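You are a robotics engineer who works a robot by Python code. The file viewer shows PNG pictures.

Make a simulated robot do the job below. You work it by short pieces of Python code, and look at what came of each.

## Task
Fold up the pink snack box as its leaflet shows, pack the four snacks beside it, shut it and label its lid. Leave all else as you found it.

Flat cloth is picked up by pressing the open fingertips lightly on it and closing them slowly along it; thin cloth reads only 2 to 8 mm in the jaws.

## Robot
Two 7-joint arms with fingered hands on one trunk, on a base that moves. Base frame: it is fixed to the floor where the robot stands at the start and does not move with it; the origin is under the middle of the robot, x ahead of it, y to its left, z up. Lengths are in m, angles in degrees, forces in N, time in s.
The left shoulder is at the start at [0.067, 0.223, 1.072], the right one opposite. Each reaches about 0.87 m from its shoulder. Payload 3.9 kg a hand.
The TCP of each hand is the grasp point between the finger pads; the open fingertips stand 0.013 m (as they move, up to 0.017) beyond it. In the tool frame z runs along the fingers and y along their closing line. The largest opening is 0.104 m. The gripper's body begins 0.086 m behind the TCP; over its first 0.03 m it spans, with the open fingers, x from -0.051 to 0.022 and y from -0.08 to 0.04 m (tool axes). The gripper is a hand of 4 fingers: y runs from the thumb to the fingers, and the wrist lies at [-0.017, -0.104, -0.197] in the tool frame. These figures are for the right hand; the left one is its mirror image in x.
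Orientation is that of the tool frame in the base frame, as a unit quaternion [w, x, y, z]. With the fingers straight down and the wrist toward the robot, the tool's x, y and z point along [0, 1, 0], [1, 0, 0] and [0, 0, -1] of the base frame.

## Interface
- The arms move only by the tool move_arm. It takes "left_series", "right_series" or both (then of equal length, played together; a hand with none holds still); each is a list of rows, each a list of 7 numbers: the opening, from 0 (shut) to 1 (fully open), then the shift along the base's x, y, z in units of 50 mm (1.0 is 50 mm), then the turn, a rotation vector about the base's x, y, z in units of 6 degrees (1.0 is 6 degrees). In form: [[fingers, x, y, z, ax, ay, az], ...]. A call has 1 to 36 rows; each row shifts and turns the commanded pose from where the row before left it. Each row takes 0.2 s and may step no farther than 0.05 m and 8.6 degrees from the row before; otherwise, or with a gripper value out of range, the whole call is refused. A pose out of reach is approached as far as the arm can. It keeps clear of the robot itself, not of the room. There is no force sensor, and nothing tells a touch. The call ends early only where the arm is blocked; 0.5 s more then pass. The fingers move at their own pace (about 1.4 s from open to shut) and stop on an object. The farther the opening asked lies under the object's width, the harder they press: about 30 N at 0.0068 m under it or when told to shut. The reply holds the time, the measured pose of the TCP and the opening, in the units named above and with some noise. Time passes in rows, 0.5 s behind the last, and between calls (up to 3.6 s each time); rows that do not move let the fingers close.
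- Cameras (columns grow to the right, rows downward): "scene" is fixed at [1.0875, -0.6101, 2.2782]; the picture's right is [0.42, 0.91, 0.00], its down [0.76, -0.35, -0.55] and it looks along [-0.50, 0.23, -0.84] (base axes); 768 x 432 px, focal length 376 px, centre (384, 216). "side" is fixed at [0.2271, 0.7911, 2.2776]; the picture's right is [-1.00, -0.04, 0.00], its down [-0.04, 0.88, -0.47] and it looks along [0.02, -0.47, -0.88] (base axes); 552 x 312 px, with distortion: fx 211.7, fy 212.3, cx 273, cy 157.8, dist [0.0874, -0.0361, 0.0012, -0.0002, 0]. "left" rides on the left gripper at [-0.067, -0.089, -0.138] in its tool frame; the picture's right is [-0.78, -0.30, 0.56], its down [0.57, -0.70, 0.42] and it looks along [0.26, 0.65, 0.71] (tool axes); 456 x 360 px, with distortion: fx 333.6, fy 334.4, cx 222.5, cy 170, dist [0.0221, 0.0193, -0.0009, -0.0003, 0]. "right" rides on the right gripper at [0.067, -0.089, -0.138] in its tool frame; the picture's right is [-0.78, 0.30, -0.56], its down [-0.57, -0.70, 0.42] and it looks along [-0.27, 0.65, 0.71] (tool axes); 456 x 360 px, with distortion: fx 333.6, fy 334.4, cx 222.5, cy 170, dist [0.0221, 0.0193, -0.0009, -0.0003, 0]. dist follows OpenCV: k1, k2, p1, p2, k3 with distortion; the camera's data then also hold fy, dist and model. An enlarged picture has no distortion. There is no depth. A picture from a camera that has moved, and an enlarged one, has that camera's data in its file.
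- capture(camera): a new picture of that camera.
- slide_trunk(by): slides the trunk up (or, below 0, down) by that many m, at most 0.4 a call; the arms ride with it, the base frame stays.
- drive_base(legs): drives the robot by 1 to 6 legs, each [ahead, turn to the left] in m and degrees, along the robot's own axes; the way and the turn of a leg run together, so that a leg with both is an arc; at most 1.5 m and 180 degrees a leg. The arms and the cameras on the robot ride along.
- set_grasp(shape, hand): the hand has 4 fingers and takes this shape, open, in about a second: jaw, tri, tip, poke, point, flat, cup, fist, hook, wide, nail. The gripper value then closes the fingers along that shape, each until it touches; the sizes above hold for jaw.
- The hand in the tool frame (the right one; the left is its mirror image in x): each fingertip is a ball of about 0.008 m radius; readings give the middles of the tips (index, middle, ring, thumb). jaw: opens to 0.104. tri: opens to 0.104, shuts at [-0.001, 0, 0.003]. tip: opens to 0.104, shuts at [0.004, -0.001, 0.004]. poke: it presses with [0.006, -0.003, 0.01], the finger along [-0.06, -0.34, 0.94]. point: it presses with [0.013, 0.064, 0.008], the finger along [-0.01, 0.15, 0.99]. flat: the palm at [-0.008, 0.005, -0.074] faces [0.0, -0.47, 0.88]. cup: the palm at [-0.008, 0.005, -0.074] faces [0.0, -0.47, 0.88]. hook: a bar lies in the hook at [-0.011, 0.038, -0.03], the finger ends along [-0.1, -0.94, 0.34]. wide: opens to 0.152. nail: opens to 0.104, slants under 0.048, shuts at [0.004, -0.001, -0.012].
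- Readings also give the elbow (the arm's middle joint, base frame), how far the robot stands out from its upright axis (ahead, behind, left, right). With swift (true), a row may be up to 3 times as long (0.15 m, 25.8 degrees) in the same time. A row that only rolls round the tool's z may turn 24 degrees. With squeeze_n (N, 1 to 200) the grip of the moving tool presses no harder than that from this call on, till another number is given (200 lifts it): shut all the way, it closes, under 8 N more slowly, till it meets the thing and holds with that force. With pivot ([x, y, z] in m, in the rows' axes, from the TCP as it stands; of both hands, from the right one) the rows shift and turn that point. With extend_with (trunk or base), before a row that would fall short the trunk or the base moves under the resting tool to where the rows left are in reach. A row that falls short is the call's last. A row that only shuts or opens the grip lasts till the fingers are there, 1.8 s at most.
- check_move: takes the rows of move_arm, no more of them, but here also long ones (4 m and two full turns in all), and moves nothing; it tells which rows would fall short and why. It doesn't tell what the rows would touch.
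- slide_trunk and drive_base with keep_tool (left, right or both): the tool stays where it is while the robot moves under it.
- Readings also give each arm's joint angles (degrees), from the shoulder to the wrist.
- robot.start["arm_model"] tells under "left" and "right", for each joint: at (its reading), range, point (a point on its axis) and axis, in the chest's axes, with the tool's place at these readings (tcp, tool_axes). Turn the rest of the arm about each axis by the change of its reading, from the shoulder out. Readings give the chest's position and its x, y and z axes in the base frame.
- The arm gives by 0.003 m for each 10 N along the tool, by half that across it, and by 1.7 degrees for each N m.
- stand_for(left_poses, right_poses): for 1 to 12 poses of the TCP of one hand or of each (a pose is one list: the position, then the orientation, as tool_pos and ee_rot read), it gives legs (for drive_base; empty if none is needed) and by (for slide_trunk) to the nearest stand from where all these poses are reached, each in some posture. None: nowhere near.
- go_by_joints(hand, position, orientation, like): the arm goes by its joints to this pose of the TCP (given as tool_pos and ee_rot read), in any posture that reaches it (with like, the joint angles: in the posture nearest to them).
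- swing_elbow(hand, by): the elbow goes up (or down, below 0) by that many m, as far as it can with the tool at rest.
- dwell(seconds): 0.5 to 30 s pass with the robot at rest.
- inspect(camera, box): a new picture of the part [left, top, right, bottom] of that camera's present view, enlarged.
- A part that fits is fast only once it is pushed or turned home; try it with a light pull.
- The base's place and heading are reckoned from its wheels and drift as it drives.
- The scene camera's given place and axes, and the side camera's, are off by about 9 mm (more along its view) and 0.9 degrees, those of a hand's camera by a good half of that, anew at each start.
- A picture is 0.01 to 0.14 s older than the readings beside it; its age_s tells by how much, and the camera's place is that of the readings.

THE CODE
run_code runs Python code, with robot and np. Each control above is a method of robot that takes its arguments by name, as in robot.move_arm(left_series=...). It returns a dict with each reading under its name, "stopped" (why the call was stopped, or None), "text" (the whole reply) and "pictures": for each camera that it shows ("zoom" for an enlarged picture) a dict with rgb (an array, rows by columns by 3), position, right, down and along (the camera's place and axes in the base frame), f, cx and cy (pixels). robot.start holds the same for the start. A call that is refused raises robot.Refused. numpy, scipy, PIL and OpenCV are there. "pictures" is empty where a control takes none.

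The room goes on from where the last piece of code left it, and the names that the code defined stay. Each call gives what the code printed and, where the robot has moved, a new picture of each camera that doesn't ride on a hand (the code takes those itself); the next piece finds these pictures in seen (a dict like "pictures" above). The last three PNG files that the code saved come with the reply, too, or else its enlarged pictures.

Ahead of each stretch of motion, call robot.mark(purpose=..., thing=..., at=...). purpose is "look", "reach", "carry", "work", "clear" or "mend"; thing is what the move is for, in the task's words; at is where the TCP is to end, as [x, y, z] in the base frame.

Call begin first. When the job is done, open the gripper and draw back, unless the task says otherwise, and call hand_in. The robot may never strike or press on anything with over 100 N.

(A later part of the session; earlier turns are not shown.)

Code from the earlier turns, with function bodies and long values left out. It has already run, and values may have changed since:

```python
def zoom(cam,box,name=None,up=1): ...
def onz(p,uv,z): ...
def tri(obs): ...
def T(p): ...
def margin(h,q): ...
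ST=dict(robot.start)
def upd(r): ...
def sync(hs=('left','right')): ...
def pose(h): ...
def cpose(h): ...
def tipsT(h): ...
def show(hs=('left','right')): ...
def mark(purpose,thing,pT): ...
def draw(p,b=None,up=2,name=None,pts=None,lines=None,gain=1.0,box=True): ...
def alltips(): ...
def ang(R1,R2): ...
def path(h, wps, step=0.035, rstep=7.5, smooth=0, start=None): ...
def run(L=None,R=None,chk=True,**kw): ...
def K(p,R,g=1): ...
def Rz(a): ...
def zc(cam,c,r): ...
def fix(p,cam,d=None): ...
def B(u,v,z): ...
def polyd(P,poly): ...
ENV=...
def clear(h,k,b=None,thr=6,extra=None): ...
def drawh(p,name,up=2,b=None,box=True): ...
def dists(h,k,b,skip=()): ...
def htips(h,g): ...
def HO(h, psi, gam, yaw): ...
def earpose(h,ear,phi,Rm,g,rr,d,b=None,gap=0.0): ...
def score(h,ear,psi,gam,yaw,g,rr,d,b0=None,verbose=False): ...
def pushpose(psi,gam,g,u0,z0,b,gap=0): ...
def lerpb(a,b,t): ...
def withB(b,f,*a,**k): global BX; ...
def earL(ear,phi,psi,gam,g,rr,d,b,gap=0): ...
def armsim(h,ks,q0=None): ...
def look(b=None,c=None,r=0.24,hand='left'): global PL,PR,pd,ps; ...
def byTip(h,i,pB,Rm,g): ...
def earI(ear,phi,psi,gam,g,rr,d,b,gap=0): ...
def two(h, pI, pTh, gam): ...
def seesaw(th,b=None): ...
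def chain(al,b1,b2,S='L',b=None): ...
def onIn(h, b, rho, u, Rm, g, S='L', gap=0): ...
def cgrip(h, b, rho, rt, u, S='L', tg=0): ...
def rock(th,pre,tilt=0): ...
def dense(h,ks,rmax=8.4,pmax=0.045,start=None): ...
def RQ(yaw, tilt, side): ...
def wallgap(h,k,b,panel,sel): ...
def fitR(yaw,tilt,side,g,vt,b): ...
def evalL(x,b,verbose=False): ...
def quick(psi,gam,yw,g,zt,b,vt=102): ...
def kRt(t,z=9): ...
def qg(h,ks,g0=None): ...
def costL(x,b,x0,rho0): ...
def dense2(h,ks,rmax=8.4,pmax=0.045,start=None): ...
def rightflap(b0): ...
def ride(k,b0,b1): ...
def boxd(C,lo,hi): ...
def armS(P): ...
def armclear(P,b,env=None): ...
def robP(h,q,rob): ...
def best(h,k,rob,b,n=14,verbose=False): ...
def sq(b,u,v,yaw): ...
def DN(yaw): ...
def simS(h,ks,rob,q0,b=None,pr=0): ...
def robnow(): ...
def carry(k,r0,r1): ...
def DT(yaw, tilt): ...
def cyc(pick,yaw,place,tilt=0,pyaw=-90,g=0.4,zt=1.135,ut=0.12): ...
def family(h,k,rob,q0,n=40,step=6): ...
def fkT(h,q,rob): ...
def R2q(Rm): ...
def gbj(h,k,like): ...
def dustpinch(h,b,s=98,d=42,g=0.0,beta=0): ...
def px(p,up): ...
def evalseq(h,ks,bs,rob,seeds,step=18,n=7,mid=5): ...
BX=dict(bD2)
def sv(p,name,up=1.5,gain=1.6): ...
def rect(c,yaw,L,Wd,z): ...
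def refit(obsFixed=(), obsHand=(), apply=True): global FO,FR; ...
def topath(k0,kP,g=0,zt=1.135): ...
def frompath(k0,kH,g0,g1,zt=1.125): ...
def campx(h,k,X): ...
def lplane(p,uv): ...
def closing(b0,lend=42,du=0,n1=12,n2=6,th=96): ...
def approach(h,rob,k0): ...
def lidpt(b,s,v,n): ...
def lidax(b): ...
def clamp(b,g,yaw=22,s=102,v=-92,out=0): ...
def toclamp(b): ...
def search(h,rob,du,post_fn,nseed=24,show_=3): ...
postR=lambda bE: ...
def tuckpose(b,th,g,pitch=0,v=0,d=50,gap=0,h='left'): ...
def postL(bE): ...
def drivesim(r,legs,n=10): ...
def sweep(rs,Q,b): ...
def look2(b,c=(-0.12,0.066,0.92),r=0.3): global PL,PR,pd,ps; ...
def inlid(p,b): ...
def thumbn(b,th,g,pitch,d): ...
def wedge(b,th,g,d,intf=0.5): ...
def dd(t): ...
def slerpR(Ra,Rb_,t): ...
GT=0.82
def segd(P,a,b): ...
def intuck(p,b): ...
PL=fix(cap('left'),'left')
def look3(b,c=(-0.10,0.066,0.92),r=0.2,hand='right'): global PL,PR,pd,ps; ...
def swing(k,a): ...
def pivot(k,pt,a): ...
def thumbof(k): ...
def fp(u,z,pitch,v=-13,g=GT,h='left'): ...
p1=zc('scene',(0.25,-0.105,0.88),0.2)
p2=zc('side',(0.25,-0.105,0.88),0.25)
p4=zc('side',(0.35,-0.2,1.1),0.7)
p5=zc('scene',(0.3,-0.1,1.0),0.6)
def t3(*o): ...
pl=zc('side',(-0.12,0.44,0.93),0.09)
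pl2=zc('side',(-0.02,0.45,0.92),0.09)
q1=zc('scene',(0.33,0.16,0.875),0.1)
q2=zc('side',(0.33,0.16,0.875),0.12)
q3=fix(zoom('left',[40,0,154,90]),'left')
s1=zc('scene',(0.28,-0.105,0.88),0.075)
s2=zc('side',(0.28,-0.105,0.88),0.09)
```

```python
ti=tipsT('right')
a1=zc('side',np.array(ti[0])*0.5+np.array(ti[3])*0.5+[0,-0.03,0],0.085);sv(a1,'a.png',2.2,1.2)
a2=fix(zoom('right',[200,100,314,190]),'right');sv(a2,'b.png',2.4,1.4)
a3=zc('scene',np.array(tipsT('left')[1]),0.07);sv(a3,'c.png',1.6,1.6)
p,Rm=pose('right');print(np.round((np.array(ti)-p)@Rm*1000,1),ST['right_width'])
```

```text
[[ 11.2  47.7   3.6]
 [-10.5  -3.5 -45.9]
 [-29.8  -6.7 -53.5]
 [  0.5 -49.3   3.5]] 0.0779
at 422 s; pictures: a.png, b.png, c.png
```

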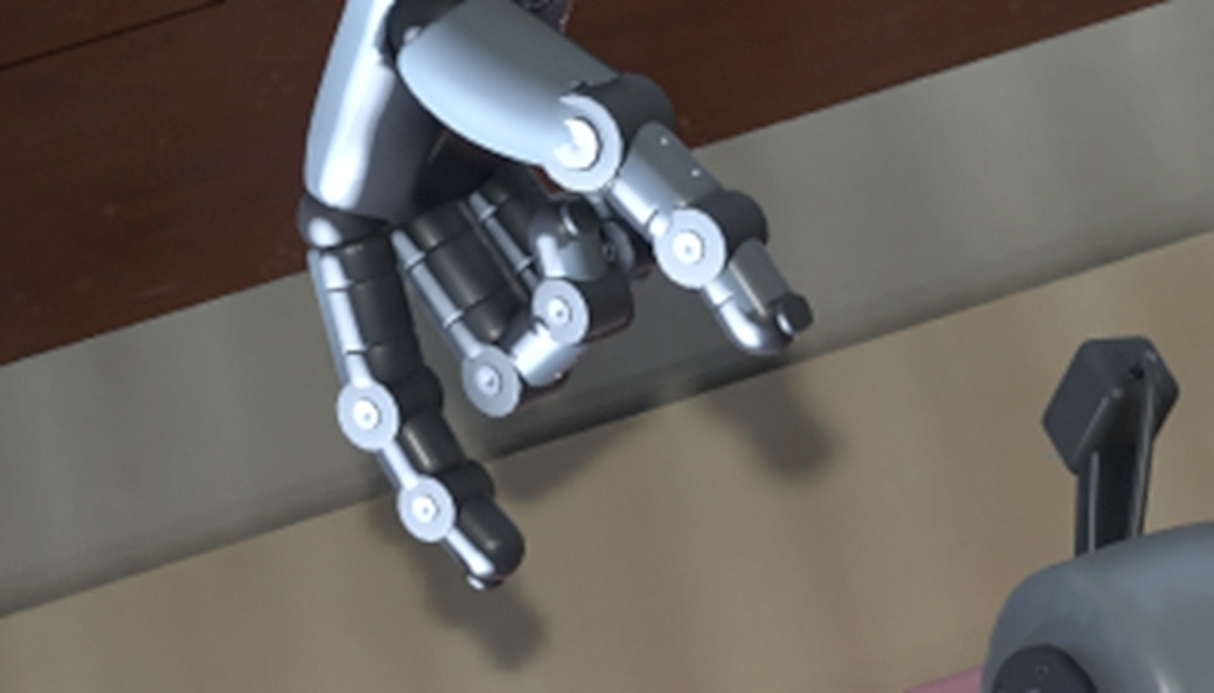

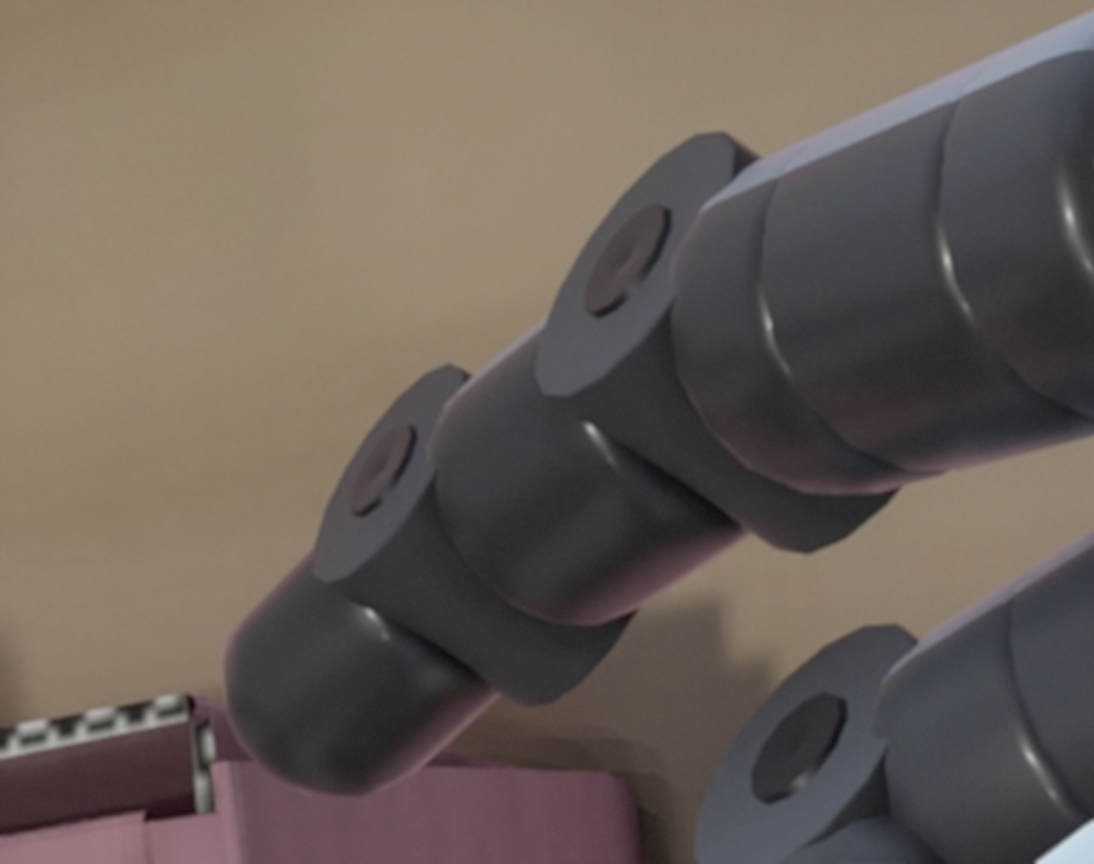

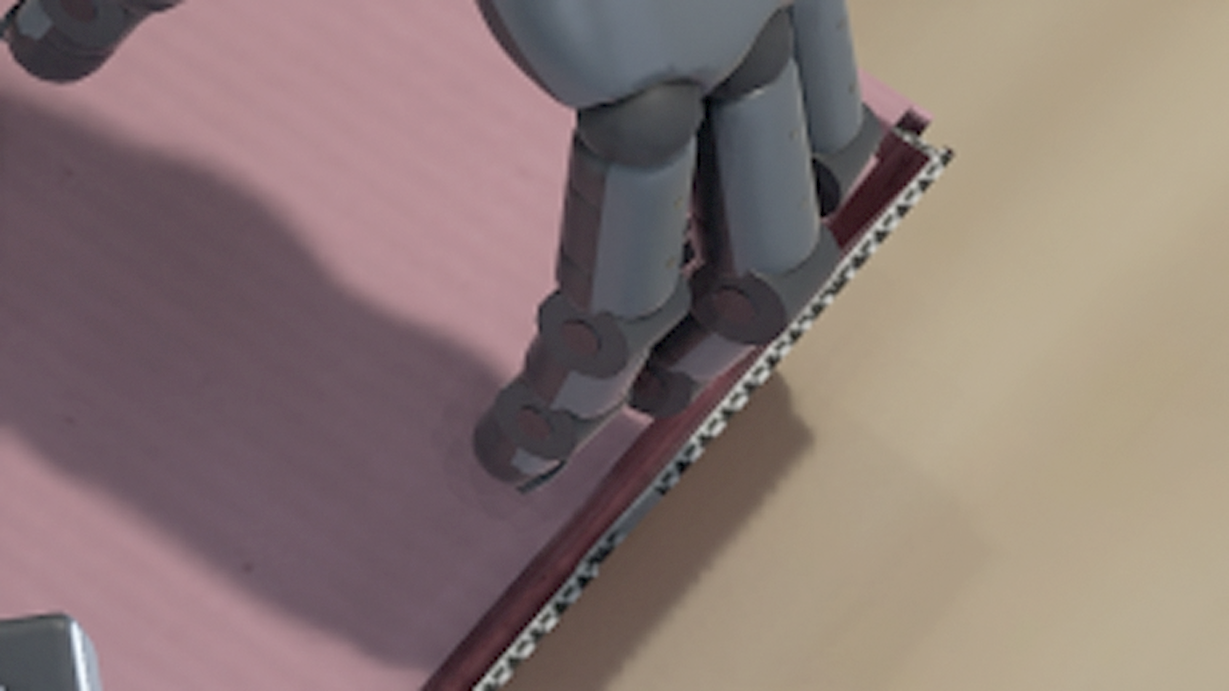

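```python
ENV['sill']=([0.2795,-1.5,0.85],[0.6,0.187,0.879]);ENV['frame']=([0.40,-1.5,0.87],[0.6,0.19,2.2]);ENV['wall2']=([0.339,0.159,0],[0.6,0.9,2.5]);ENV['handle']=([0.35,-0.63,1.15],[0.42,-0.56,1.36])
TI=np.array([0.0112,0.0465,0.0036]);TT=np.array([0.0005,-0.048,0.0035])   # tips near the label's width
def edgeR(lam,yaw=0):
    # line thumb->index along +v (turned by yaw), hand leaning lam toward -u
    e=TI-TT;e/=np.linalg.norm(e);zt=np.array([0,0,1.]);zt=zt-e*(zt@e);zt/=np.linalg.norm(zt);Mt=np.c_[np.cross(e,zt),e,zt]
    ew=np.array([0,1.,0]);zw=np.array([np.sin(np.radians(lam)),0,-np.cos(np.radians(lam))]);Mw=np.c_[np.cross(ew,zw),ew,zw]
    return Rz(yaw)@Mw@Mt.T
def edge(p,lam,g=0.85,yaw=0):
    Rm=edgeR(lam,yaw);return K(np.array(p)-Rm@(TI+TT)/2,Rm,g)
LV=-0.1042
print(ST['trunk travel left (down, up)'],robnow())
for ub in(-0.549,-0.527):
  for lam in(20,25,30,35,40,45):
    k=edge((0.279,LV,0.887),lam);w=k[0]+k[1]@[-0.0168,-0.1045,-0.1965];row=[]
    for zc_ in(1.08,1.15,1.22):
        r=(ub,0.068,0.4,zc_);sh_=robP('right',ST['right_joint angles'],r)[1];row.append(round(np.linalg.norm(w-sh_),3))
    print(ub,lam,np.round(w,3),row,np.round(sh_,3))
```

```text
[-0.865, 0.075] (np.float64(-0.5485695584256309), np.float64(0.06860705365160052), np.float64(0.39397650299842657), np.float64(1.4115))
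-0.549 20 [ 0.221 -0.21   1.079] [np.float64(0.694), np.float64(0.698), np.float64(0.709)] [-0.471 -0.154  1.221]
-0.549 25 [ 0.204 -0.21   1.073] [np.float64(0.678), np.float64(0.682), np.float64(0.694)] [-0.471 -0.154  1.221]
-0.549 30 [ 0.188 -0.21   1.066] [np.float64(0.662), np.float64(0.667), np.float64(0.68)] [-0.471 -0.154  1.221]
-0.549 35 [ 0.173 -0.21   1.057] [np.float64(0.647), np.float64(0.653), np.float64(0.667)] [-0.471 -0.154  1.221]
-0.549 40 [ 0.159 -0.21   1.047] [np.float64(0.633), np.float64(0.641), np.float64(0.656)] [-0.471 -0.154  1.221]
-0.549 45 [ 0.145 -0.21   1.036] [np.float64(0.62), np.float64(0.629), np.float64(0.646)] [-0.471 -0.154  1.221]
-0.527 20 [ 0.221 -0.21   1.079] [np.float64(0.672), np.float64(0.676), np.float64(0.687)] [-0.449 -0.154  1.221]
-0.527 25 [ 0.204 -0.21   1.073] [np.float64(0.656), np.float64(0.66), np.float64(0.672)] [-0.449 -0.154  1.221]
-0.527 30 [ 0.188 -0.21   1.066] [np.float64(0.64), np.float64(0.646), np.float64(0.658)] [-0.449 -0.154  1.221]
-0.527 35 [ 0.173 -0.21   1.057] [np.float64(0.625), np.float64(0.632), np.float64(0.646)] [-0.449 -0.154  1.221]
-0.527 40 [ 0.159 -0.21   1.047] [np.float64(0.611), np.float64(0.619), np.float64(0.635)] [-0.449 -0.154  1.221]
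-0.527 45 [ 0.145 -0.21   1.036] [np.float64(0.599), np.float64(0.608), np.float64(0.625)] [-0.449 -0.154  1.221]
at 422 s; pictures: none, as the robot has not moved
```

```python
MX=np.diag([-1,1,1.]);MV=np.diag([1,-1,1.])
TIl=MX@TI;TTl=MX@TT
def edgeL(p,lam,g=0.85,yaw=0):
    Rm=Rz(yaw)@MV@edgeR(lam)@MX;return K(np.array(p)-Rm@(TIl+TTl)/2,Rm,g)
print(np.round(edgeL((0,0,0),12)[1],2))
r0=robnow();qL=np.array(ST['left_joint angles'],float);qR=np.array(ST['right_joint angles'],float)
LT=B(42,19,83);print(LT)
for hd,fw in((-62,0.05),(-70,0.11)):
  for cz in(1.2,1.28):
    r1=drivesim(r0,[[-0.062,0],[0,hd],[fw,0]])[-1];r1=(*r1[:3],cz)
    print('---',np.round(r1,3),'corner',round(r1[0]+0.235*np.cos(np.radians(hd))+0.21*abs(np.sin(np.radians(hd))),3))
    ks=carry(K(cpose('left')[0]+[0,0,0.1+r0[3]-cz],cpose('left')[1],GT),r0,r1)
    for lam in(8,15):
        kk=edgeL((0.277,LV,0.887),lam);ka=edgeL((0.25,LV,0.96),lam);kl=edgeL(LT,lam)
        P=path('left',[ks,ka,kk,ka,kl],start=carry((*cpose('left'),GT),r0,(*r1[:3],r0[3])),step=0.04)
        o=simS('left',P,r1,qL,BX)
        i=int(np.argmin([np.linalg.norm(p[0]-kk[0]) for p in P]))
        print(lam,'label',np.round(o[i][0]),'e%.3f'%o[i][1],'lid',np.round(o[-1][0]),'e%.3f'%o[-1][1],np.round(robP('left',o[-1][0],r1)[3],2),'minclear',min((round(x[2][0],3),x[2][1]) for x in o[6:]),'minmargin',int(min(margin('left',x[0]) for x in o[6:])))
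```

```text
[[ 0.97  0.11  0.21]
 [ 0.11 -0.99 -0.  ]
 [ 0.21  0.02 -0.98]]
[-0.0892  0.085   0.8965]
--- [ -0.587   0.024 -61.606   1.2  ] corner -0.291
8 label [ 26.  58.  19.  46.  68. -74. -65.] e0.000 lid [-66.  21.  50. 144.  85. -65. -51.] e0.003 [-0.42  0.34  1.1 ] minclear (np.float64(0.035), 'lid/elbow') minmargin 0
15 label [ 17.  55.  23.  59.  65. -69. -63.] e0.000 lid [-66.  18.  49. 144.  83. -61. -58.] e0.019 [-0.44  0.34  1.09] minclear (np.float64(0.031), 'lid/elbow') minmargin 0
--- [ -0.587   0.024 -61.606   1.28 ] corner -0.291
8 label [ 38.  60.  -8.  20.  90. -61. -81.] e0.002 lid [-66.  23.  36. 137.  77. -54. -56.] e0.000 [-0.41  0.34  1.17] minclear (np.float64(0.085), 'leaf/fore') minmargin 0
15 label [ 17.  63.  -5.  48.  91. -51. -69.] e0.000 lid [-66.  15.  34. 140.  70. -52. -61.] e0.000 [-0.45  0.33  1.16] minclear (np.float64(0.09), 'leaf/fore') minmargin 0
--- [ -0.572  -0.035 -69.606   1.2  ] corner -0.295
8 label [ 47.  52.  98.  42. -13. -92. -98.] e0.000 lid [  69.   55.  131.  115.  -68. -115. -172.] e0.016 [-0.07 -0.15  1.18] minclear (np.float64(0.093), 'frame/fore') minmargin 0
15 label [  45.   44.   94.   56.   -5.  -93. -101.] e0.000 lid [  69.   52.  130.  118.  -61. -115. -172.] e0.036 [-0.07 -0.16  1.17] minclear (np.float64(0.117), 'frame/fore') minmargin 0
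--- [ -0.572  -0.035 -69.606   1.28 ] corner -0.295
8 label [ 13.  52.  52.  42.  53. -78. -81.] e0.000 lid [ -26.  -14.   82.  132.   65. -104.  -82.] e0.000 [-0.43  0.07  1.02] minclear (np.float64(0.07), 'lid/elbow') minmargin 0
15 label [  9.  44.  56.  56.  49. -76. -81.] e0.000 lid [ -26.  -19.   84.  135.   66. -100.  -89.] e0.000 [-0.45  0.06  1.02] minclear (np.float64(0.069), 'lid/elbow') minmargin 0
at 422 s; pictures: none, as the robot has not moved
```

```python
LAM=8
LEGS=[[-0.064,0],[0,-70],[0.11,0]];DZ=-0.19
rs=drivesim(r0,LEGS);r1a=rs[-1];r1=(*r1a[:3],r0[3]+DZ)
kk=edgeL((0.277,LV,0.887),LAM)
Rnow=Rz(70)@kk[1]
kup=K((-0.10,0.16,1.14),Rnow,GT)
P0=path('left',[(cpose('left')[0]+[0,0.005,0.04],slerpR(cpose('left')[1],Rnow,0.15),GT),kup],step=0.045,smooth=1)
o0=simS('left',P0,r0,qL,BX,pr=2);q1L=o0[-1][0]
print(sweep(rs,{'left':q1L,'right':qR},BX),sweep([r1],{'left':q1L,'right':qR},BX))
ks=carry(kup,r0,r1);print('after',np.round(ks[0],3),np.round(fkT('right',qR,r1)[0],3))
ka=edgeL((0.277,LV,0.94),LAM)
P1=path('left',[edgeL((0.2,LV-0.03,0.975),LAM),ka,kk],start=ks,step=0.045,smooth=2)
o1=simS('left',P1,r1,q1L,BX,pr=2)
kb=edgeL((0.10,LV-0.03,1.02),LAM)
P2=path('left',[edgeL((0.24,LV,0.96),LAM),kb],start=kk,step=0.045)
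o2=simS('left',P2,r1,o1[-1][0],BX,pr=2)
rs2=drivesim(r1,[[-0.11,0],[0,45]]);r2=rs2[-1]
print(r2,sweep(rs2,{'left':o2[-1][0]},BX),np.round(carry(kb,r1,r2)[0],3))
```

```text
0 [-0.12  0.06  0.96] [ 24  28 -72 109  -2 -82  79] e0.000 m33 101 leaf/fore [-0.35  0.4   1.17]
2 [-0.11  0.1   1.03] [ 26  37 -68 123   2 -87  71] e0.000 m21 113 leaf/fore [-0.34  0.43  1.2 ]
4 [-0.1   0.14  1.1 ] [ 27  46 -60 135  10 -90  63] e0.000 m9 135 leaf/elbow [-0.34  0.47  1.23]
5 [-0.1   0.16  1.14] [ 28  50 -55 139  15 -91  59] e0.000 m4 151 leaf/elbow [-0.34  0.49  1.25]
((np.float64(0.05488165743736049), 'right topR/midtip[-0.61  0.07  0.39  1.41]'), np.float64(-0.296)) ((np.float64(0.12202913013940736), 'left lid/elbow[ -0.57  -0.03 -69.61   1.22]'), np.float64(-0.296))
after [-0.335 -0.425  0.95 ] [-0.582 -0.517  0.774]
0 [-0.3  -0.4   0.95] [ 22  59 -49 144  18 -85  58] e0.000 m0 135 lid/elbow [-0.09 -0.05  1.08]
2 [-0.22 -0.36  0.96] [ -8  17 -16 144   4 -94   6] e0.000 m0 30 lid/elbow [-0.27  0.02  0.94]
4 [-0.14 -0.32  0.96] [  -6   -2    7  144    7 -100  -23] e0.000 m0 90 board/elbow [-0.35 -0.02  0.93]
6 [-0.06 -0.28  0.96] [  -2    3   26  140   22 -103  -30] e0.000 m4 57 lid/elbow [-0.31 -0.03  0.93]
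8 [ 0.01 -0.24  0.97] [   2   11   41  131   34 -105  -37] e0.000 m9 21 lid/elbow [-0.26 -0.03  0.94]
10 [ 0.09 -0.2   0.97] [   4   21   51  117   42 -105  -44] e0.000 m9 20 lid/elbow [-0.21 -0.02  0.96]
12 [ 0.17 -0.16  0.98] [   7   33   57  100   47 -103  -52] e0.000 m11 53 lid/elbow [-0.16 -0.01  1.  ]
14 [ 0.24 -0.12  0.96] [  9  45  58  76  49 -97 -63] e0.000 m18 98 lid/elbow [-0.11 -0.    1.04]
16 [ 0.28 -0.11  0.92] [ 12  52  56  56  51 -88 -72] e0.000 m26 95 frame/fore [-0.09 -0.    1.07]
17 [ 0.28 -0.1   0.89] [ 13  52  55  52  51 -85 -75] e0.000 m29 93 frame/fore [-0.09 -0.01  1.07]
0 [ 0.26 -0.1   0.93] [ 10  48  58  65  50 -92 -69] e0.000 m23 111 frame/fore [-0.1   0.    1.05]
2 [ 0.21 -0.11  0.98] [   7   41   61   87   50 -102  -59] e0.000 m12 81 lid/elbow [-0.13  0.01  1.02]
4 [ 0.14 -0.13  1.01] [   5   32   62  108   49 -111  -50] e0.000 m4 50 lid/elbow [-0.16  0.    0.99]
5 [ 0.11 -0.13  1.02] [   5   29   62  117   49 -115  -45] e0.000 m0 40 lid/elbow [-0.18 -0.    0.98]
(np.float64(-0.6125680454092006), np.float64(0.06816698114175376), np.float64(-24.606023497001573), np.float64(1.2215)) ((np.float64(-0.05568980265845756), 'left LEAF/thumb2[ -0.61   0.07 -33.61   1.22]'), np.float64(-0.296)) [-0.062  0.478  1.024]
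at 422 s; pictures: none, as the robot has not moved
```

```python
DZ=-0.18;r1=(*r1a[:3],r0[3]+DZ)
kup=K((-0.105,0.085,1.0),slerpR(cpose('left')[1],Rnow,0.7),GT)
P0=path('left',[kup],step=0.04)
o0=simS('left',P0,r0,qL,BX,pr=2);q1L=o0[-1][0]
print(sweep(rs,{'left':q1L,'right':qR},BX))
ks=carry(kup,r0,r1a);print('after',np.round(ks[0],3))
kh=edgeL((0.268,LV,0.95-DZ),LAM)
P1=path('left',[kh],start=ks,step=0.045,smooth=0)
o1=simS('left',P1,r1a,q1L,BX,pr=2)
P1b=path('left',[kk],start=edgeL((0.268,LV,0.95),LAM),step=0.02)
o1b=simS('left',P1b,r1,o1[-1][0],BX,pr=2)
print('back')
P2=path('left',[edgeL((0.22,LV,0.97),LAM)],start=kk,step=0.045)
o2=simS('left',P2,r1,o1b[-1][0],BX,pr=2)
P3=path('left',[edgeL(LT+[0,0,0.13],LAM),edgeL(LT,LAM)],start=edgeL((0.22,LV,0.97-DZ),LAM),step=0.045)
o3=simS('left',P3,r1a,o2[-1][0],BX,pr=2)
```

```text
0 [-0.12  0.06  0.95] [ 24  28 -73 107  -3 -79  79] e0.000 m36 99 leaf/fore [-0.35  0.4   1.17]
2 [-0.1   0.08  1.  ] [ 27  34 -72 116  -1 -82  71] e0.000 m28 103 leaf/fore [-0.34  0.42  1.19]
((np.float64(0.05488165743736049), 'right topR/midtip[-0.61  0.07  0.39  1.41]'), np.float64(-0.296))
after [-0.407 -0.446  1.   ]
0 [-0.37 -0.43  1.01] [ 24  43 -69 122   0 -79  70] e0.000 m21 268 lid/elbow [-0.14 -0.09  1.21]
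2 [-0.29 -0.39  1.02] [ 17  60 -63 132   3 -71  69] e0.000 m12 315 lid/elbow [-0.09 -0.02  1.26]
4 [-0.22 -0.35  1.04] [  9  79 -55 137   7 -56  70] e0.000 m6 355 lid/fore [-0.06  0.03  1.34]
6 [-0.14 -0.31  1.05] [ -3 100 -46 136   6 -36  79] e0.000 m7 354 lid/fore [-0.06  0.06  1.44]
8 [-0.07 -0.28  1.07] [ -3 118 -51 125 -24 -13 117] e0.000 m18 353 lid/fore [-0.08  0.05  1.53]
10 [ 0.01 -0.24  1.08] [  82  124 -132  113  -46    6  123] e0.000 m14 359 lid/fore [-0.1   0.11  1.5 ]
12 [ 0.08 -0.2   1.1 ] [ 100  130 -145  100  -36   20  105] e0.000 m1 290 frame/fore [-0.12  0.14  1.48]
14 [ 0.16 -0.16  1.11] [  99  126 -147   86  -15   29   86] e0.000 m0 215 frame/fore [-0.1   0.12  1.48]
16 [ 0.24 -0.12  1.13] [  86  113 -147   70   14   41   67] e0.000 m0 140 frame/fore [-0.08  0.07  1.49]
17 [ 0.27 -0.1   1.13] [  75  104 -147   57   29   51   62] e0.000 m0 102 frame/fore [-0.06  0.03  1.48]
0 [ 0.28 -0.1   0.94] [  71  101 -147   56   35   52   59] e0.000 m0 99 frame/fore [-0.06  0.02  1.29]
2 [ 0.28 -0.1   0.91] [  62   95 -147   52   46   53   55] e0.000 m0 95 frame/fore [-0.05  0.    1.27]
3 [ 0.28 -0.1   0.89] [  58   92 -146   50   51   54   53] e0.000 m1 93 frame/fore [-0.05 -0.    1.25]
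back
0 [ 0.26 -0.1   0.92] [  71  102 -147   61   37   48   56] e0.000 m0 112 frame/fore [-0.06  0.03  1.29]
2 [ 0.23 -0.1   0.97] [  85  121 -139   72    0   43   74] e0.000 m8 150 frame/fore [-0.1   0.1   1.32]
0 [ 0.19 -0.08  1.14] [  84  129 -137   81   -5   40   74] e0.000 m9 171 wall2/fore [-0.12  0.13  1.5 ]
2 [ 0.12 -0.04  1.11] [  83  142 -139   95  -10   34   69] e0.000 m5 210 wall2/fore [-0.17  0.18  1.5 ]
4 [0.05 0.   1.09] [  69  147 -141  110    8   29   45] e0.000 m0 265 wall2/fore [-0.2   0.19  1.53]
6 [-0.02  0.04  1.06] [  56  147 -144  122   36   29   13] e0.000 m0 247 leaf/fore [-0.2   0.18  1.56]
8 [-0.08  0.08  1.03] [  41  137 -147  129   63   41  -17] e0.000 m0 197 leaf/fore [-0.16  0.14  1.57]
10 [-0.08  0.08  0.94] [  36  106 -147  119   90   58  -30] e0.000 m0 156 leaf/fore [-0.07  0.07  1.47]
11 [-0.08  0.08  0.9 ] [  33   92 -147  112   99   65  -30] e0.000 m0 147 leaf/fore [-0.06  0.04  1.41]
at 422 s; pictures: none, as the robot has not moved
```

```python
def simR(h,ks,robs,q0,pr=0):
    q=np.array(q0,float);out=[]
    for i,(k,r) in enumerate(zip(ks,robs)):
        o_=simS(h,[k],r,q,BX)[0];q=o_[0];out.append(o_)
        if pr and(i%pr==0 or i==len(ks)-1): print(i,np.round(r,2),np.round(q).astype(int),'e%.3f'%o_[1],'m%d'%margin(h,q),'%d %s'%(o_[2][0]*1000,o_[2][1]),np.round(robP(h,q,r)[3],2))
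    return out
print('A arc')
P1=path('left',[K((-0.22,-0.47,1.02),slerpR(ks[1],kh[1],0.3),GT),K((0.0,-0.40,1.06),slerpR(ks[1],kh[1],0.7),GT),K((0.18,-0.25,1.10),kh[1],GT),kh],start=ks,step=0.045,smooth=2)
o1=simS('left',P1,r1a,q1L,BX,pr=3)
print('B keep tool')
for zz,fr in((1.0,0.6),(1.0,1.0)):
    kupB=K((-0.07,0.07,zz),slerpR(cpose('left')[1],kh[1],fr),GT)
    PB0=path('left',[kupB],step=0.04);oB=simS('left',PB0,r0,qL,BX,pr=20)
    oB=simR('left',[kupB]*len(rs),rs,oB[-1][0],pr=10)
    PB1=path('left',[kh],start=kupB,step=0.045);oB=simS('left',PB1,r1a,oB[-1][0],BX,pr=3)
```

```text
A arc
0 [-0.37 -0.45  1.  ] [ 26  40 -69 118   2 -78  69] e0.000 m26 269 lid/elbow [-0.15 -0.1   1.21]
3 [-0.26 -0.46  1.02] [ 25  55 -60 118  12 -65  62] e0.000 m25 312 lid/elbow [-0.1  -0.07  1.25]
6 [-0.15 -0.45  1.03] [ 22  71 -53 118  23 -51  55] e0.000 m25 363 lid/fore [-0.06 -0.02  1.32]
9 [-0.04 -0.41  1.05] [ 18  87 -50 114  37 -34  46] e0.000 m29 361 wall2/elbow [-0.05  0.02  1.39]
12 [ 0.06 -0.35  1.07] [ 18 101 -53 109  59 -17  28] e0.000 m34 315 frame/fore [-0.06  0.04  1.45]
15 [ 0.15 -0.27  1.09] [ 22 108 -56  97 124 -18 -35] e0.000 m38 225 frame/fore [-0.07  0.05  1.49]
18 [ 0.23 -0.18  1.12] [ 18 109 -56  74 161 -35 -75] e0.000 m2 148 frame/fore [-0.07  0.05  1.49]
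20 [ 0.27 -0.1   1.13] [ -9 103 -27  55 162 -50 -82] e0.000 m2 102 frame/fore [-0.07  0.06  1.46]
B keep tool
0 [-0.11  0.06  0.94] [ 25  28 -74 104  -1 -73  77] e0.000 m39 95 leaf/fore [-0.34  0.4   1.17]
6 [-0.07  0.07  1.  ] [ 41  46 -76 114  25 -48  38] e0.000 m30 118 leaf/fore [-0.29  0.46  1.26]
0 [-0.55  0.07  0.39  1.41] [ 41  46 -76 114  25 -48  38] e0.000 m30 118 leaf/fore [-0.29  0.46  1.26]
10 [-0.61  0.07  0.39  1.41] [ 48  43 -76 102  35 -43  31] e0.000 m41 133 leaf/fore [-0.32  0.44  1.28]
20 [ -0.61   0.07 -69.61   1.41] [  61  130 -144  116  -79  -23  172] e0.000 m0 214 leaf/fore [-0.17  0.24  1.53]
30 [ -0.57  -0.03 -69.61   1.41] [  44  126 -147  118  -82  -43  172] e0.027 m0 232 leaf/fore [-0.12  0.12  1.54]
0 [-0.04  0.05  1.01] [  55  134 -147  116  -88  -30  172] e0.034 m0 253 leaf/fore [-0.15  0.15  1.54]
3 [0.07 0.   1.05] [  53  130 -130  112  -85  -19  172] e0.081 m0 281 lid/fore [-0.13  0.13  1.54]
6 [ 0.17 -0.05  1.09] [  53  126 -116  103  -87   -8  172] e0.118 m0 318 lid/fore [-0.11  0.11  1.53]
9 [ 0.27 -0.1   1.13] [ 37 120 -92  91 -89  -4 172] e0.166 m0 269 frame/fore [-0.09  0.08  1.53]
0 [-0.12  0.05  0.93] [ 24  28 -74 104  -2 -73  77] e0.000 m40 96 leaf/fore [-0.35  0.4   1.17]
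11 [-0.07  0.07  1.  ] [ 64  51 -96 111  56 -24   0] e0.000 m32 165 leaf/fore [-0.23  0.46  1.35]
0 [-0.55  0.07  0.39  1.41] [ 64  51 -96 111  56 -24   0] e0.000 m32 165 leaf/fore [-0.23  0.46  1.35]
10 [-0.61  0.07  0.39  1.41] [ 72  45 -99  99  81 -21 -18] e0.000 m45 178 leaf/fore [-0.27  0.42  1.38]
20 [ -0.61   0.07 -69.61   1.41] [-65  33  31 107 -81  41 101] e0.000 m0 171 leaf/fore [-0.35  0.37  1.32]
30 [ -0.57  -0.03 -69.61   1.41] [-66  10  44 105 -83  60  83] e0.000 m0 191 leaf/fore [-0.42  0.24  1.29]
0 [-0.04  0.05  1.01] [-63  16  45 103 -83  60  89] e0.000 m3 203 leaf/fore [-0.38  0.25  1.28]
3 [0.07 0.   1.05] [-52  35  48  92 -83  62 100] e0.000 m13 200 leaf/elbow [-0.27  0.23  1.28]
6 [ 0.17 -0.05  1.09] [-38  53  45  72 -82  66 103] e0.000 m28 171 wall2/fore [-0.17  0.18  1.29]
9 [ 0.27 -0.1   1.13] [ -9  70  31  38 -82  72  96] e0.000 m36 102 frame/fore [-0.08  0.08  1.32]
at 422 s; pictures: none, as the robot has not moved
```

```python
fam=family('left',kk,r1,[13,52,55,52,51,-85,-75],n=14,step=10)
for q in fam[::3]: print(np.round(q).astype(int),int(margin('left',q)),np.round(robP('left',q,r1)[3],2))
kup=K((-0.118,0.06,0.985),cpose('left')[1],GT)
P0=path('left',[kup],step=0.04);q1L=simS('left',P0,r0,qL,BX)[-1][0]
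qk=min(fam,key=lambda q:abs(q[2]-30));print('qk',np.round(qk))
qh=simS('left',path('left',[edgeL((0.268,LV,0.95),LAM)],start=kk,step=0.02),r1,qk,BX)[-1][0];print('qh',np.round(qh))
for t in np.linspace(0,1,9):
    q=q1L+(qh-q1L)*t;k=fkT('left',q,r1a);a=carry(kup,r0,r1a)[0];d=segd(k[0][None],a,kh[0])[0]
    c=armclear(robP('left',q,r1a),BX);print(round(t,2),np.round(k[0],2),round(d,3),int(c[0]*1000),c[1],np.round(robP('left',q,r1a)[3],2))
print('back')
P2=path('left',[edgeL((0.22,LV,0.97),LAM)],start=kk,step=0.045)
o2=simS('left',P2,r1,qk,BX,pr=2)
P3=path('left',[edgeL(LT+[0,0,0.09],LAM),edgeL(LT,LAM)],start=edgeL((0.22,LV,0.97-DZ),LAM),step=0.045)
o3=simS('left',P3,r1a,o2[-1][0],BX,pr=2)
rs2=drivesim(r1a,[[-0.11,0],[0,45]]);kq=edgeL(LT+[0,0,0.09],LAM)
o4=simR('left',[kq]*len(rs2),rs2,o3[-3][0],pr=5)
o5=simS('left',path('left',[edgeL(LT,LAM)],start=kq),rs2[-1],o4[-1][0],BX,pr=2)
```

```text
[ -1  90 -23  46 145 -52 -81] 19 [-0.06  0.05  1.22]
[ -9  83  -3  49 127 -55 -75] 37 [-0.07  0.07  1.19]
[-10  74  15  52 106 -61 -70] 49 [-0.08  0.08  1.16]
[ -4  64  30  53  85 -70 -69] 45 [-0.09  0.06  1.12]
[  5  56  45  52  65 -79 -72] 36 [-0.09  0.02  1.09]
[ 17  51  59  49  44 -86 -79] 28 [-0.09 -0.02  1.08]
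[ 28  49  74  45  23 -89 -87] 25 [-0.08 -0.06  1.1 ]
[ 39  51  90  39   2 -89 -95] 26 [-0.07 -0.09  1.12]
[  47   55  106   34  -20  -86 -101] 29 [-0.06 -0.1   1.15]
[  54   60  124   30  -41  -81 -106] 23 [-0.06 -0.09  1.18]
qk [ -4.  64.  30.  53.  85. -70. -69.]
qh [-12.  67.  37.  64.  87. -73. -61.]
0.0 [-0.44 -0.44  0.99] 0.0 239 lid/elbow [-0.2  -0.12  1.17]
0.12 [-0.32 -0.44  0.95] 0.074 238 lid/elbow [-0.18 -0.09  1.18]
0.25 [-0.2  -0.41  0.92] 0.123 243 lid/elbow [-0.16 -0.06  1.19]
0.38 [-0.1  -0.36  0.92] 0.147 254 lid/elbow [-0.14 -0.03  1.2 ]
0.5 [-0.   -0.3   0.93] 0.151 267 lid/fore [-0.13 -0.01  1.21]
0.62 [ 0.08 -0.25  0.96] 0.138 250 frame/fore [-0.12  0.02  1.23]
0.75 [ 0.15 -0.19  1.  ] 0.109 178 frame/fore [-0.1   0.05  1.26]
0.88 [ 0.22 -0.14  1.06] 0.063 129 frame/fore [-0.1   0.07  1.28]
1.0 [ 0.27 -0.1   1.13] 0.0 102 frame/fore [-0.09  0.09  1.31]
back
0 [ 0.26 -0.1   0.92] [-13  63  36  66  86 -70 -61] e0.000 m44 112 frame/fore [-0.1   0.09  1.12]
2 [ 0.23 -0.1   0.97] [-25  62  45  83  87 -73 -51] e0.000 m40 150 frame/fore [-0.12  0.14  1.12]
0 [ 0.19 -0.08  1.14] [-32  55  49  93  86 -72 -50] e0.000 m33 171 wall2/fore [-0.15  0.16  1.29]
2 [ 0.12 -0.04  1.1 ] [-43  42  52 108  84 -69 -51] e0.000 m22 205 leaf/elbow [-0.22  0.21  1.27]
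4 [0.05 0.   1.06] [-52  28  51 118  83 -67 -56] e0.000 m14 198 leaf/elbow [-0.3   0.23  1.26]
6 [-0.02  0.04  1.03] [-60  16  49 124  83 -64 -65] e0.000 m6 204 leaf/fore [-0.38  0.24  1.27]
8 [-0.08  0.08  0.99] [-66   3  46 126  85 -63 -78] e0.000 m0 175 leaf/fore [-0.44  0.23  1.28]
10 [-0.08  0.08  0.9 ] [-58   4  40 112  81 -58 -86] e0.000 m7 147 leaf/fore [-0.43  0.21  1.24]
0 [ -0.57  -0.03 -69.61   1.41] [-66   3  46 126  85 -63 -78] e0.000 m0 175 leaf/fore [-0.44  0.23  1.28]
5 [ -0.59   0.02 -69.61   1.41] [-61   7  42 128  77 -61 -69] e0.000 m4 171 leaf/fore [-0.44  0.28  1.26]
10 [ -0.61   0.07 -69.61   1.41] [-55  10  38 129  69 -61 -60] e0.000 m10 153 leaf/fore [-0.43  0.32  1.24]
15 [ -0.61   0.07 -47.11   1.41] [-34  23  18 127  54 -67 -50] e0.000 m16 118 leaf/fore [-0.42  0.35  1.18]
20 [ -0.61   0.07 -24.61   1.41] [ -7  26  -7 117  47 -72 -47] e0.000 m27 101 leaf/fore [-0.41  0.36  1.15]
0 [-0.08  0.08  0.96] [ -8  25  -8 113  46 -68 -50] e0.000 m31 97 leaf/fore [-0.42  0.35  1.15]
2 [-0.08  0.08  0.9 ] [ -7  23 -10 103  46 -61 -56] e0.000 m41 91 leaf/fore [-0.42  0.34  1.14]
at 422 s; pictures: none, as the robot has not moved
```

```python
kup=K((-0.118,0.06,0.975),cpose('left')[1],GT)
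P0=path('left',[kup],step=0.03);q1L=simS('left',P0,r0,qL,BX)[-1][0]
print(sweep(rs,{'left':q1L,'right':qR},BX))
def jpath(h,qa,qb,rob,n,g=1,lift=0):
    out=[]
    for t in np.linspace(0,1,n+1)[1:]:
        k=fkT(h,qa+(qb-qa)*t,rob);out.append(K(k[0]+[0,0,lift*np.sin(np.pi*t)],k[1],g))
    return out
for lift in(0,0.05):
    JP=jpath('left',q1L,qh,r1a,21,lift=lift)
    print([round(np.linalg.norm(a[0]-b[0]),3) for a,b in zip(JP,JP[1:])][::4],[round(ang(a[1],b[1]),1) for a,b in zip(JP,JP[1:])][::4],[round(np.degrees(np.arccos(-a[1][2,2]))) for a in JP][::3])
    o=simS('left',JP,r1a,q1L,BX,pr=4)
```

```text
((np.float64(0.05488165743736049), 'right topR/midtip[-0.61  0.07  0.39  1.41]'), np.float64(-0.296))
[np.float64(0.048), np.float64(0.045), np.float64(0.042), np.float64(0.039), np.float64(0.038)] [np.float64(4.7), np.float64(3.1), np.float64(1.8), np.float64(2.7), np.float64(4.8)] [9, 22, 31, 34, 31, 22, 9]
0 [-0.39 -0.44  0.96] [ 24  31 -68 109   5 -83  75] e0.000 m32 246 lid/elbow [-0.18 -0.11  1.18]
4 [-0.21 -0.41  0.92] [ 24  47 -58 101  29 -76  56] e0.000 m38 285 lid/elbow [-0.12 -0.08  1.23]
8 [-0.05 -0.34  0.92] [ 20  63 -49  93  53 -66  33] e0.000 m48 306 cab/fore [-0.08 -0.03  1.28]
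12 [ 0.08 -0.25  0.95] [ 12  77 -39  84  79 -56   3] e0.000 m58 254 frame/fore [-0.06  0.02  1.34]
16 [ 0.19 -0.17  1.02] [ -2  89 -23  73 110 -50 -34] e0.000 m53 151 frame/fore [-0.06  0.06  1.39]
20 [ 0.27 -0.1   1.13] [-27  95   5  57 141 -52 -73] e0.000 m23 102 frame/fore [-0.07  0.09  1.44]
[np.float64(0.046), np.float64(0.045), np.float64(0.042), np.float64(0.038), np.float64(0.034)] [np.float64(4.7), np.float64(3.1), np.float64(1.8), np.float64(2.7), np.float64(4.8)] [9, 22, 31, 34, 31, 22, 9]
0 [-0.39 -0.44  0.97] [ 25  31 -67 110   6 -84  75] e0.000 m30 247 lid/elbow [-0.18 -0.11  1.18]
4 [-0.21 -0.41  0.95] [ 24  49 -55 107  31 -81  56] e0.000 m34 292 lid/elbow [-0.12 -0.08  1.23]
8 [-0.05 -0.34  0.96] [ 19  67 -43 101  55 -72  33] e0.000 m43 336 lid/fore [-0.07 -0.02  1.3 ]
12 [ 0.08 -0.25  1.  ] [  8  82 -31  90  81 -61   4] e0.000 m53 254 frame/fore [-0.06  0.03  1.36]
16 [ 0.19 -0.17  1.05] [ -8  91 -15  75 110 -53 -32] e0.000 m54 151 frame/fore [-0.06  0.07  1.4 ]
20 [ 0.27 -0.1   1.13] [-28  91  12  59 132 -54 -70] e0.000 m31 102 frame/fore [-0.08  0.1   1.42]
at 422 s; pictures: none, as the robot has not moved
```

```python
JP=jpath('left',q1L,qh,r1a,21,lift=0.04)
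o=simS('left',JP,r1a,q1L,BX)
o1b=simS('left',path('left',[kk],start=edgeL((0.268,LV,0.95),LAM),step=0.02),r1,o[-1][0],BX,pr=3)
kb=edgeL((0.10,-0.06,0.99),LAM)
o2=simS('left',path('left',[edgeL((0.22,LV,0.97),LAM),kb],start=kk,step=0.045),r1,o1b[-1][0],BX,pr=3)
rs2=drivesim(r1,[[-0.11,0],[0,45]])
o4=simR('left',[kb]*len(rs2),rs2,o2[-1][0],pr=5)
o5=simS('left',path('left',[edgeL(LT+[0,0,0.09],LAM),edgeL(LT,LAM)],start=kb),rs2[-1],o4[-1][0],BX,pr=3)
mark('clear','lid of the pink snack box',kup[0])
run(P0,None)
look3(BX,hand='left')
print(robnow())
```

```text
0 [ 0.28 -0.1   0.94] [-22  90   7  57 132 -54 -71] e0.000 m31 99 frame/fore [-0.07  0.09  1.23]
3 [ 0.28 -0.1   0.89] [ -9  83  -1  49 125 -55 -75] e0.000 m38 93 frame/fore [-0.07  0.07  1.19]
0 [ 0.26 -0.1   0.92] [-27  89   7  61 134 -50 -72] e0.000 m30 112 frame/fore [-0.08  0.1   1.23]
3 [ 0.19 -0.09  0.98] [-64  76  51  93 116 -49 -52] e0.000 m1 179 wall2/fore [-0.14  0.19  1.25]
5 [ 0.11 -0.06  0.99] [-66  56  59 115 101 -56 -43] e0.000 m0 134 leaf/elbow [-0.21  0.24  1.21]
0 [ -0.57  -0.03 -69.61   1.23] [-66  56  59 115 101 -56 -43] e0.000 m0 134 leaf/elbow [-0.21  0.24  1.21]
5 [ -0.59   0.02 -69.61   1.23] [-62  64  54 111  99 -53 -37] e0.000 m4 121 leaf/elbow [-0.19  0.27  1.21]
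10 [ -0.61   0.07 -69.61   1.23] [-56  74  48 106  98 -50 -32] e0.000 m10 119 leaf/elbow [-0.17  0.29  1.22]
15 [ -0.61   0.07 -47.11   1.23] [-62 133  38  88 150 -28 -53] e0.000 m3 232 wall2/fore [-0.16  0.24  1.36]
20 [ -0.61   0.07 -24.61   1.23] [-66 147  56  98 129 -20 -34] e0.092 m0 226 leaf/fore [-0.23  0.33  1.37]
0 [ 0.08 -0.04  0.99] [-66 147  55  98 132 -21 -36] e0.065 m0 223 leaf/fore [-0.23  0.33  1.37]
3 [-0.    0.02  0.99] [-63 144  50 105 136 -21 -40] e0.000 m2 210 leaf/fore [-0.23  0.34  1.37]
6 [-0.08  0.08  0.99] [-35 131  21 130 122 -14 -30] e0.000 m13 168 leaf/fore [-0.29  0.41  1.4 ]
9 [-0.08  0.08  0.9 ] [-57 144  27 124 121   3 -31] e0.000 m3 137 leaf/fore [-0.24  0.35  1.38]
(np.float64(-0.5486622273023039), np.float64(0.06864463661710593), np.float64(0.39397650299842657), np.float64(1.4118))
at 422 s; pictures: scene, side, a.png, b.png, c.png
```

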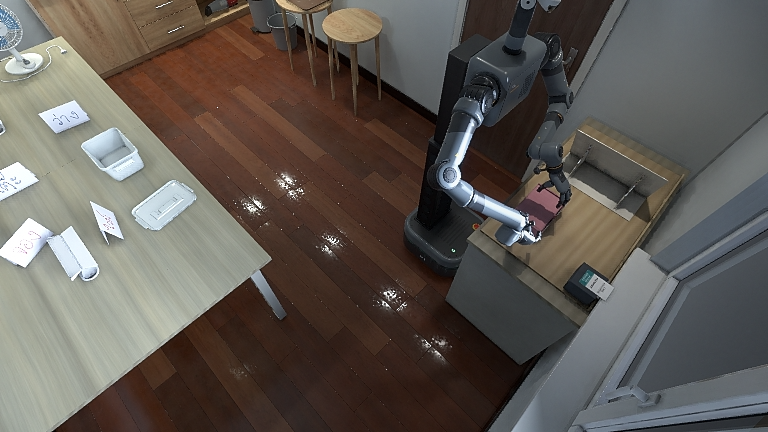

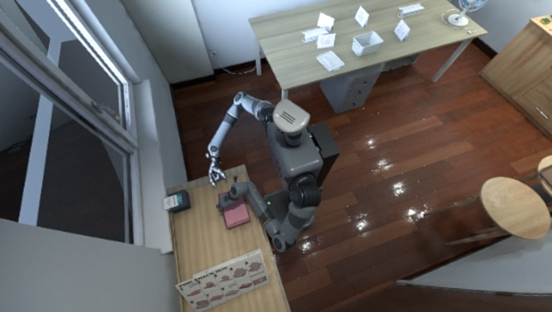

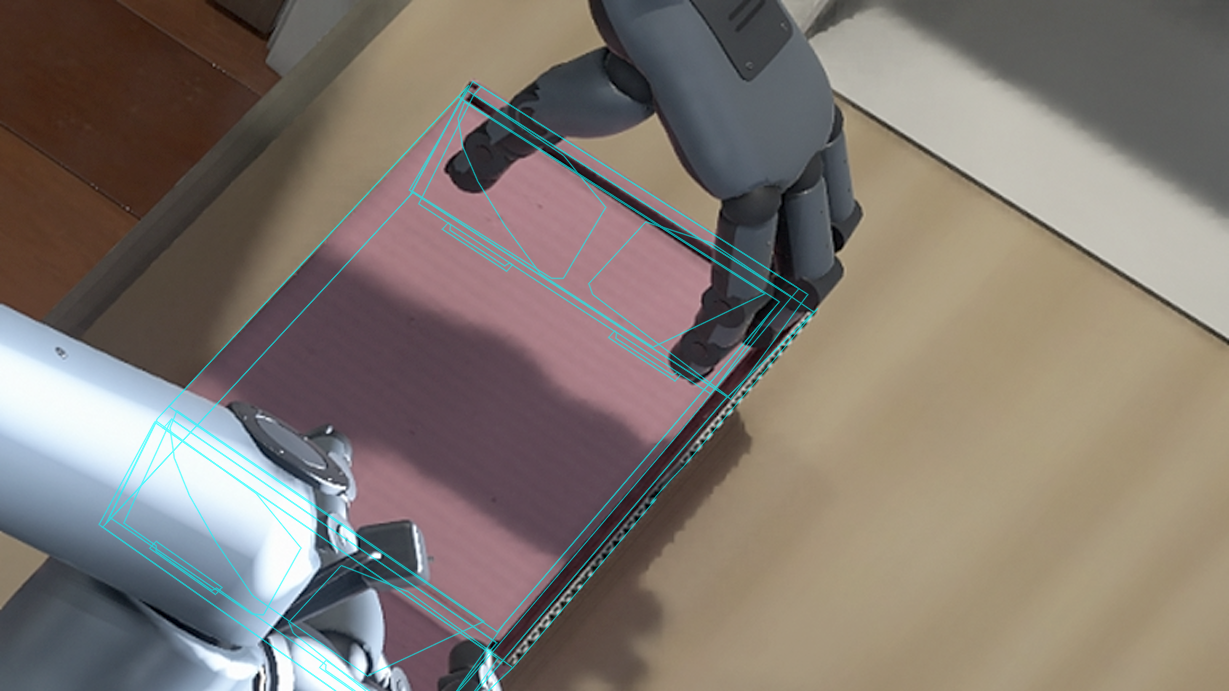

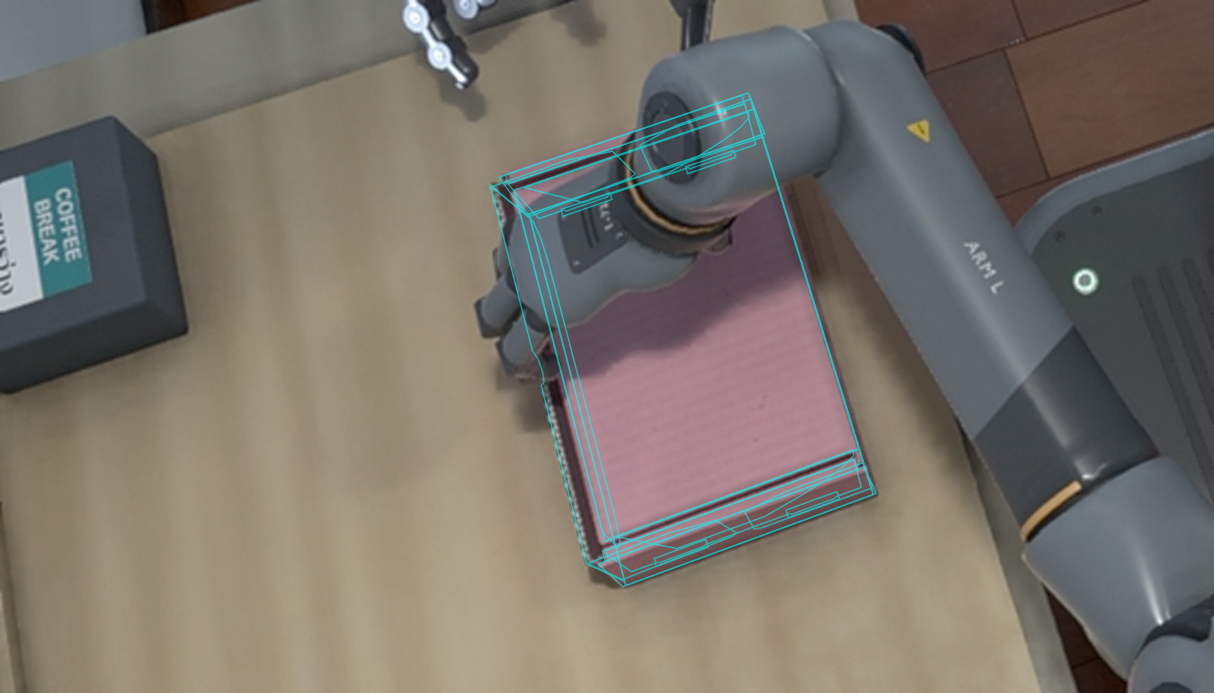

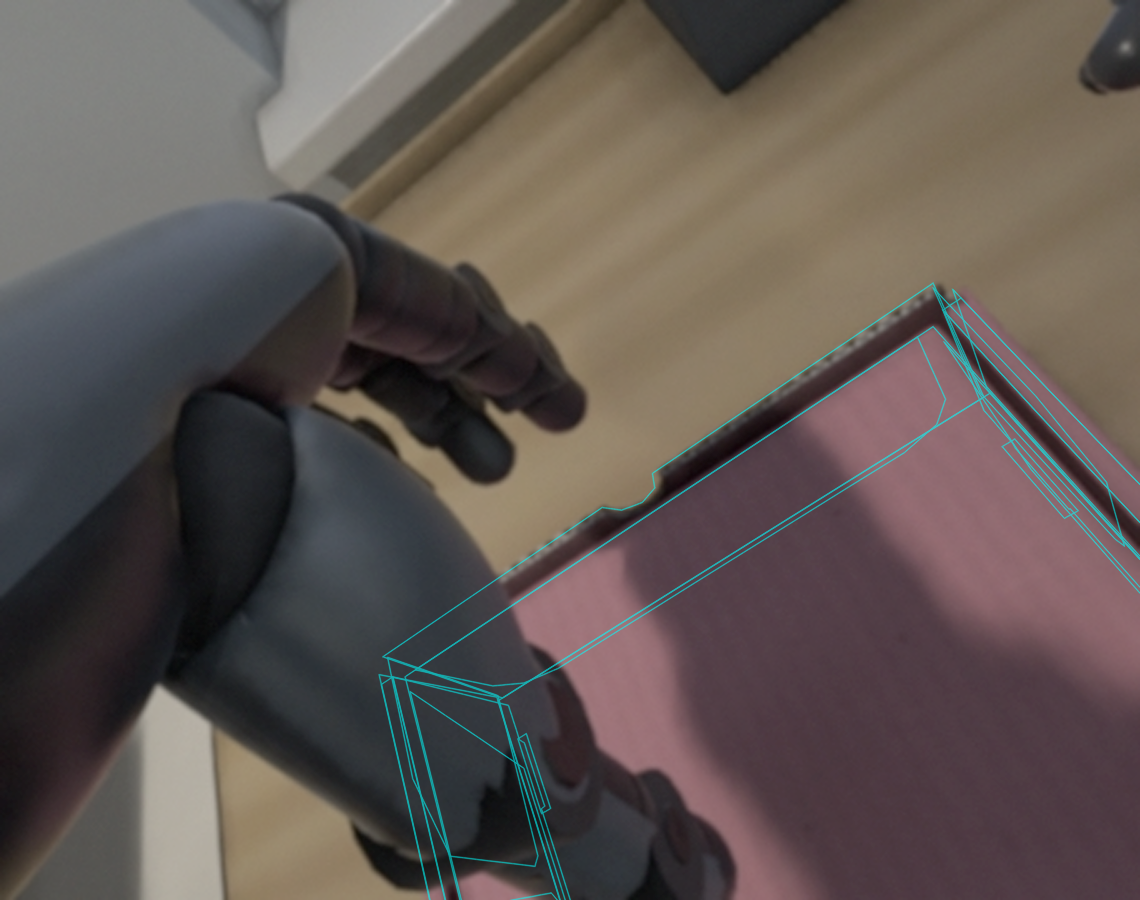

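```python
mark('reach','label',kk[0])
r=upd(robot.drive_base(legs=LEGS));print(r['text'][:600]);sync()
print(robnow());show()
ps=zc('scene',pose('left')[0],0.17);pd=zc('side',pose('left')[0],0.2)
ps2=zc('scene',pose('right')[0],0.17)
draw(ps,BX,name='a.png',up=1.6,gain=1.3,pts=alltips());draw(pd,BX,name='b.png',up=2.2,gain=1.3,pts=alltips());draw(ps2,BX,name='c.png',up=1.6,gain=1.3,pts=alltips())
```

```text
clock: 427.7
left_tool_pos: [0.4091, -0.1523, 0.9765]
left_ee_rot: [-0.04, 0.931, 0.361, -0.016]
left_width: 0.0852
left_shape: jaw
left_fingertips: [[-0.0111, 0.0493, 0.0039], [0.0113, 0.0496, 0.0038], [0.0341, 0.05, -0.0004], [-0.0004, -0.0504, 0.0035]]
left_joint angles: [23.9, 28.0, -70.4, 110.6, -0.4, -83.7, 79.6]
left_elbow: [0.5057, 0.2383, 1.174]
right_tool_pos: [0.2982, -0.2765, 0.9644]
right_ee_rot: [-0.473, 0.792, 0.097, 0.372]
right_width: 0.0779
right_shape: tip
right_fingertips: [[0.0112, 0.0477, 0.0036], [-0.0105, -0.0035, -0.0459], [-0.0298, -0.0067, -0.0535], [0.0005, -0.0493,
(np.float64(-0.5735526703513161), np.float64(-0.0337041095638995), np.float64(-69.91676202833138), np.float64(1.4151))
t 427.7 stopped None robot [0.1268, 0.1707, -47.9] chest [0.1273, 0.1737, 1.4151]
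left jaw p [-0.4349 -0.4417  0.9765] err mm [0. 0. 0.] rot err [0. 0. 0.] w 0.0852 q [23.9, 28.0, -70.4, 110.6, -0.4, -83.7, 79.6] elb [-0.2  -0.12  1.17]
   tips [[-428.4, -491.3, 968.4], [-407.3, -483.8, 968.4], [-385.7, -476.6, 972.6], [-452.8, -394.5, 977.4]]
right tip p [-0.5844 -0.5151  0.9644] err mm [0. 0. 0.] rot err [0. 0. 0.] w 0.0779 q [19.7, 67.0, -53.9, 98.1, 121.9, -33.6, 36.7] elb [-0.96 -0.35  1.3 ]
   tips [[-562.3, -550.7, 938.7], [-626.8, -534.4, 972.2], [-644.6, -527.9, 963.3], [-594.6, -479.6, 997.2]]
at 428 s; pictures: scene, side, a.png, b.png, c.png
```

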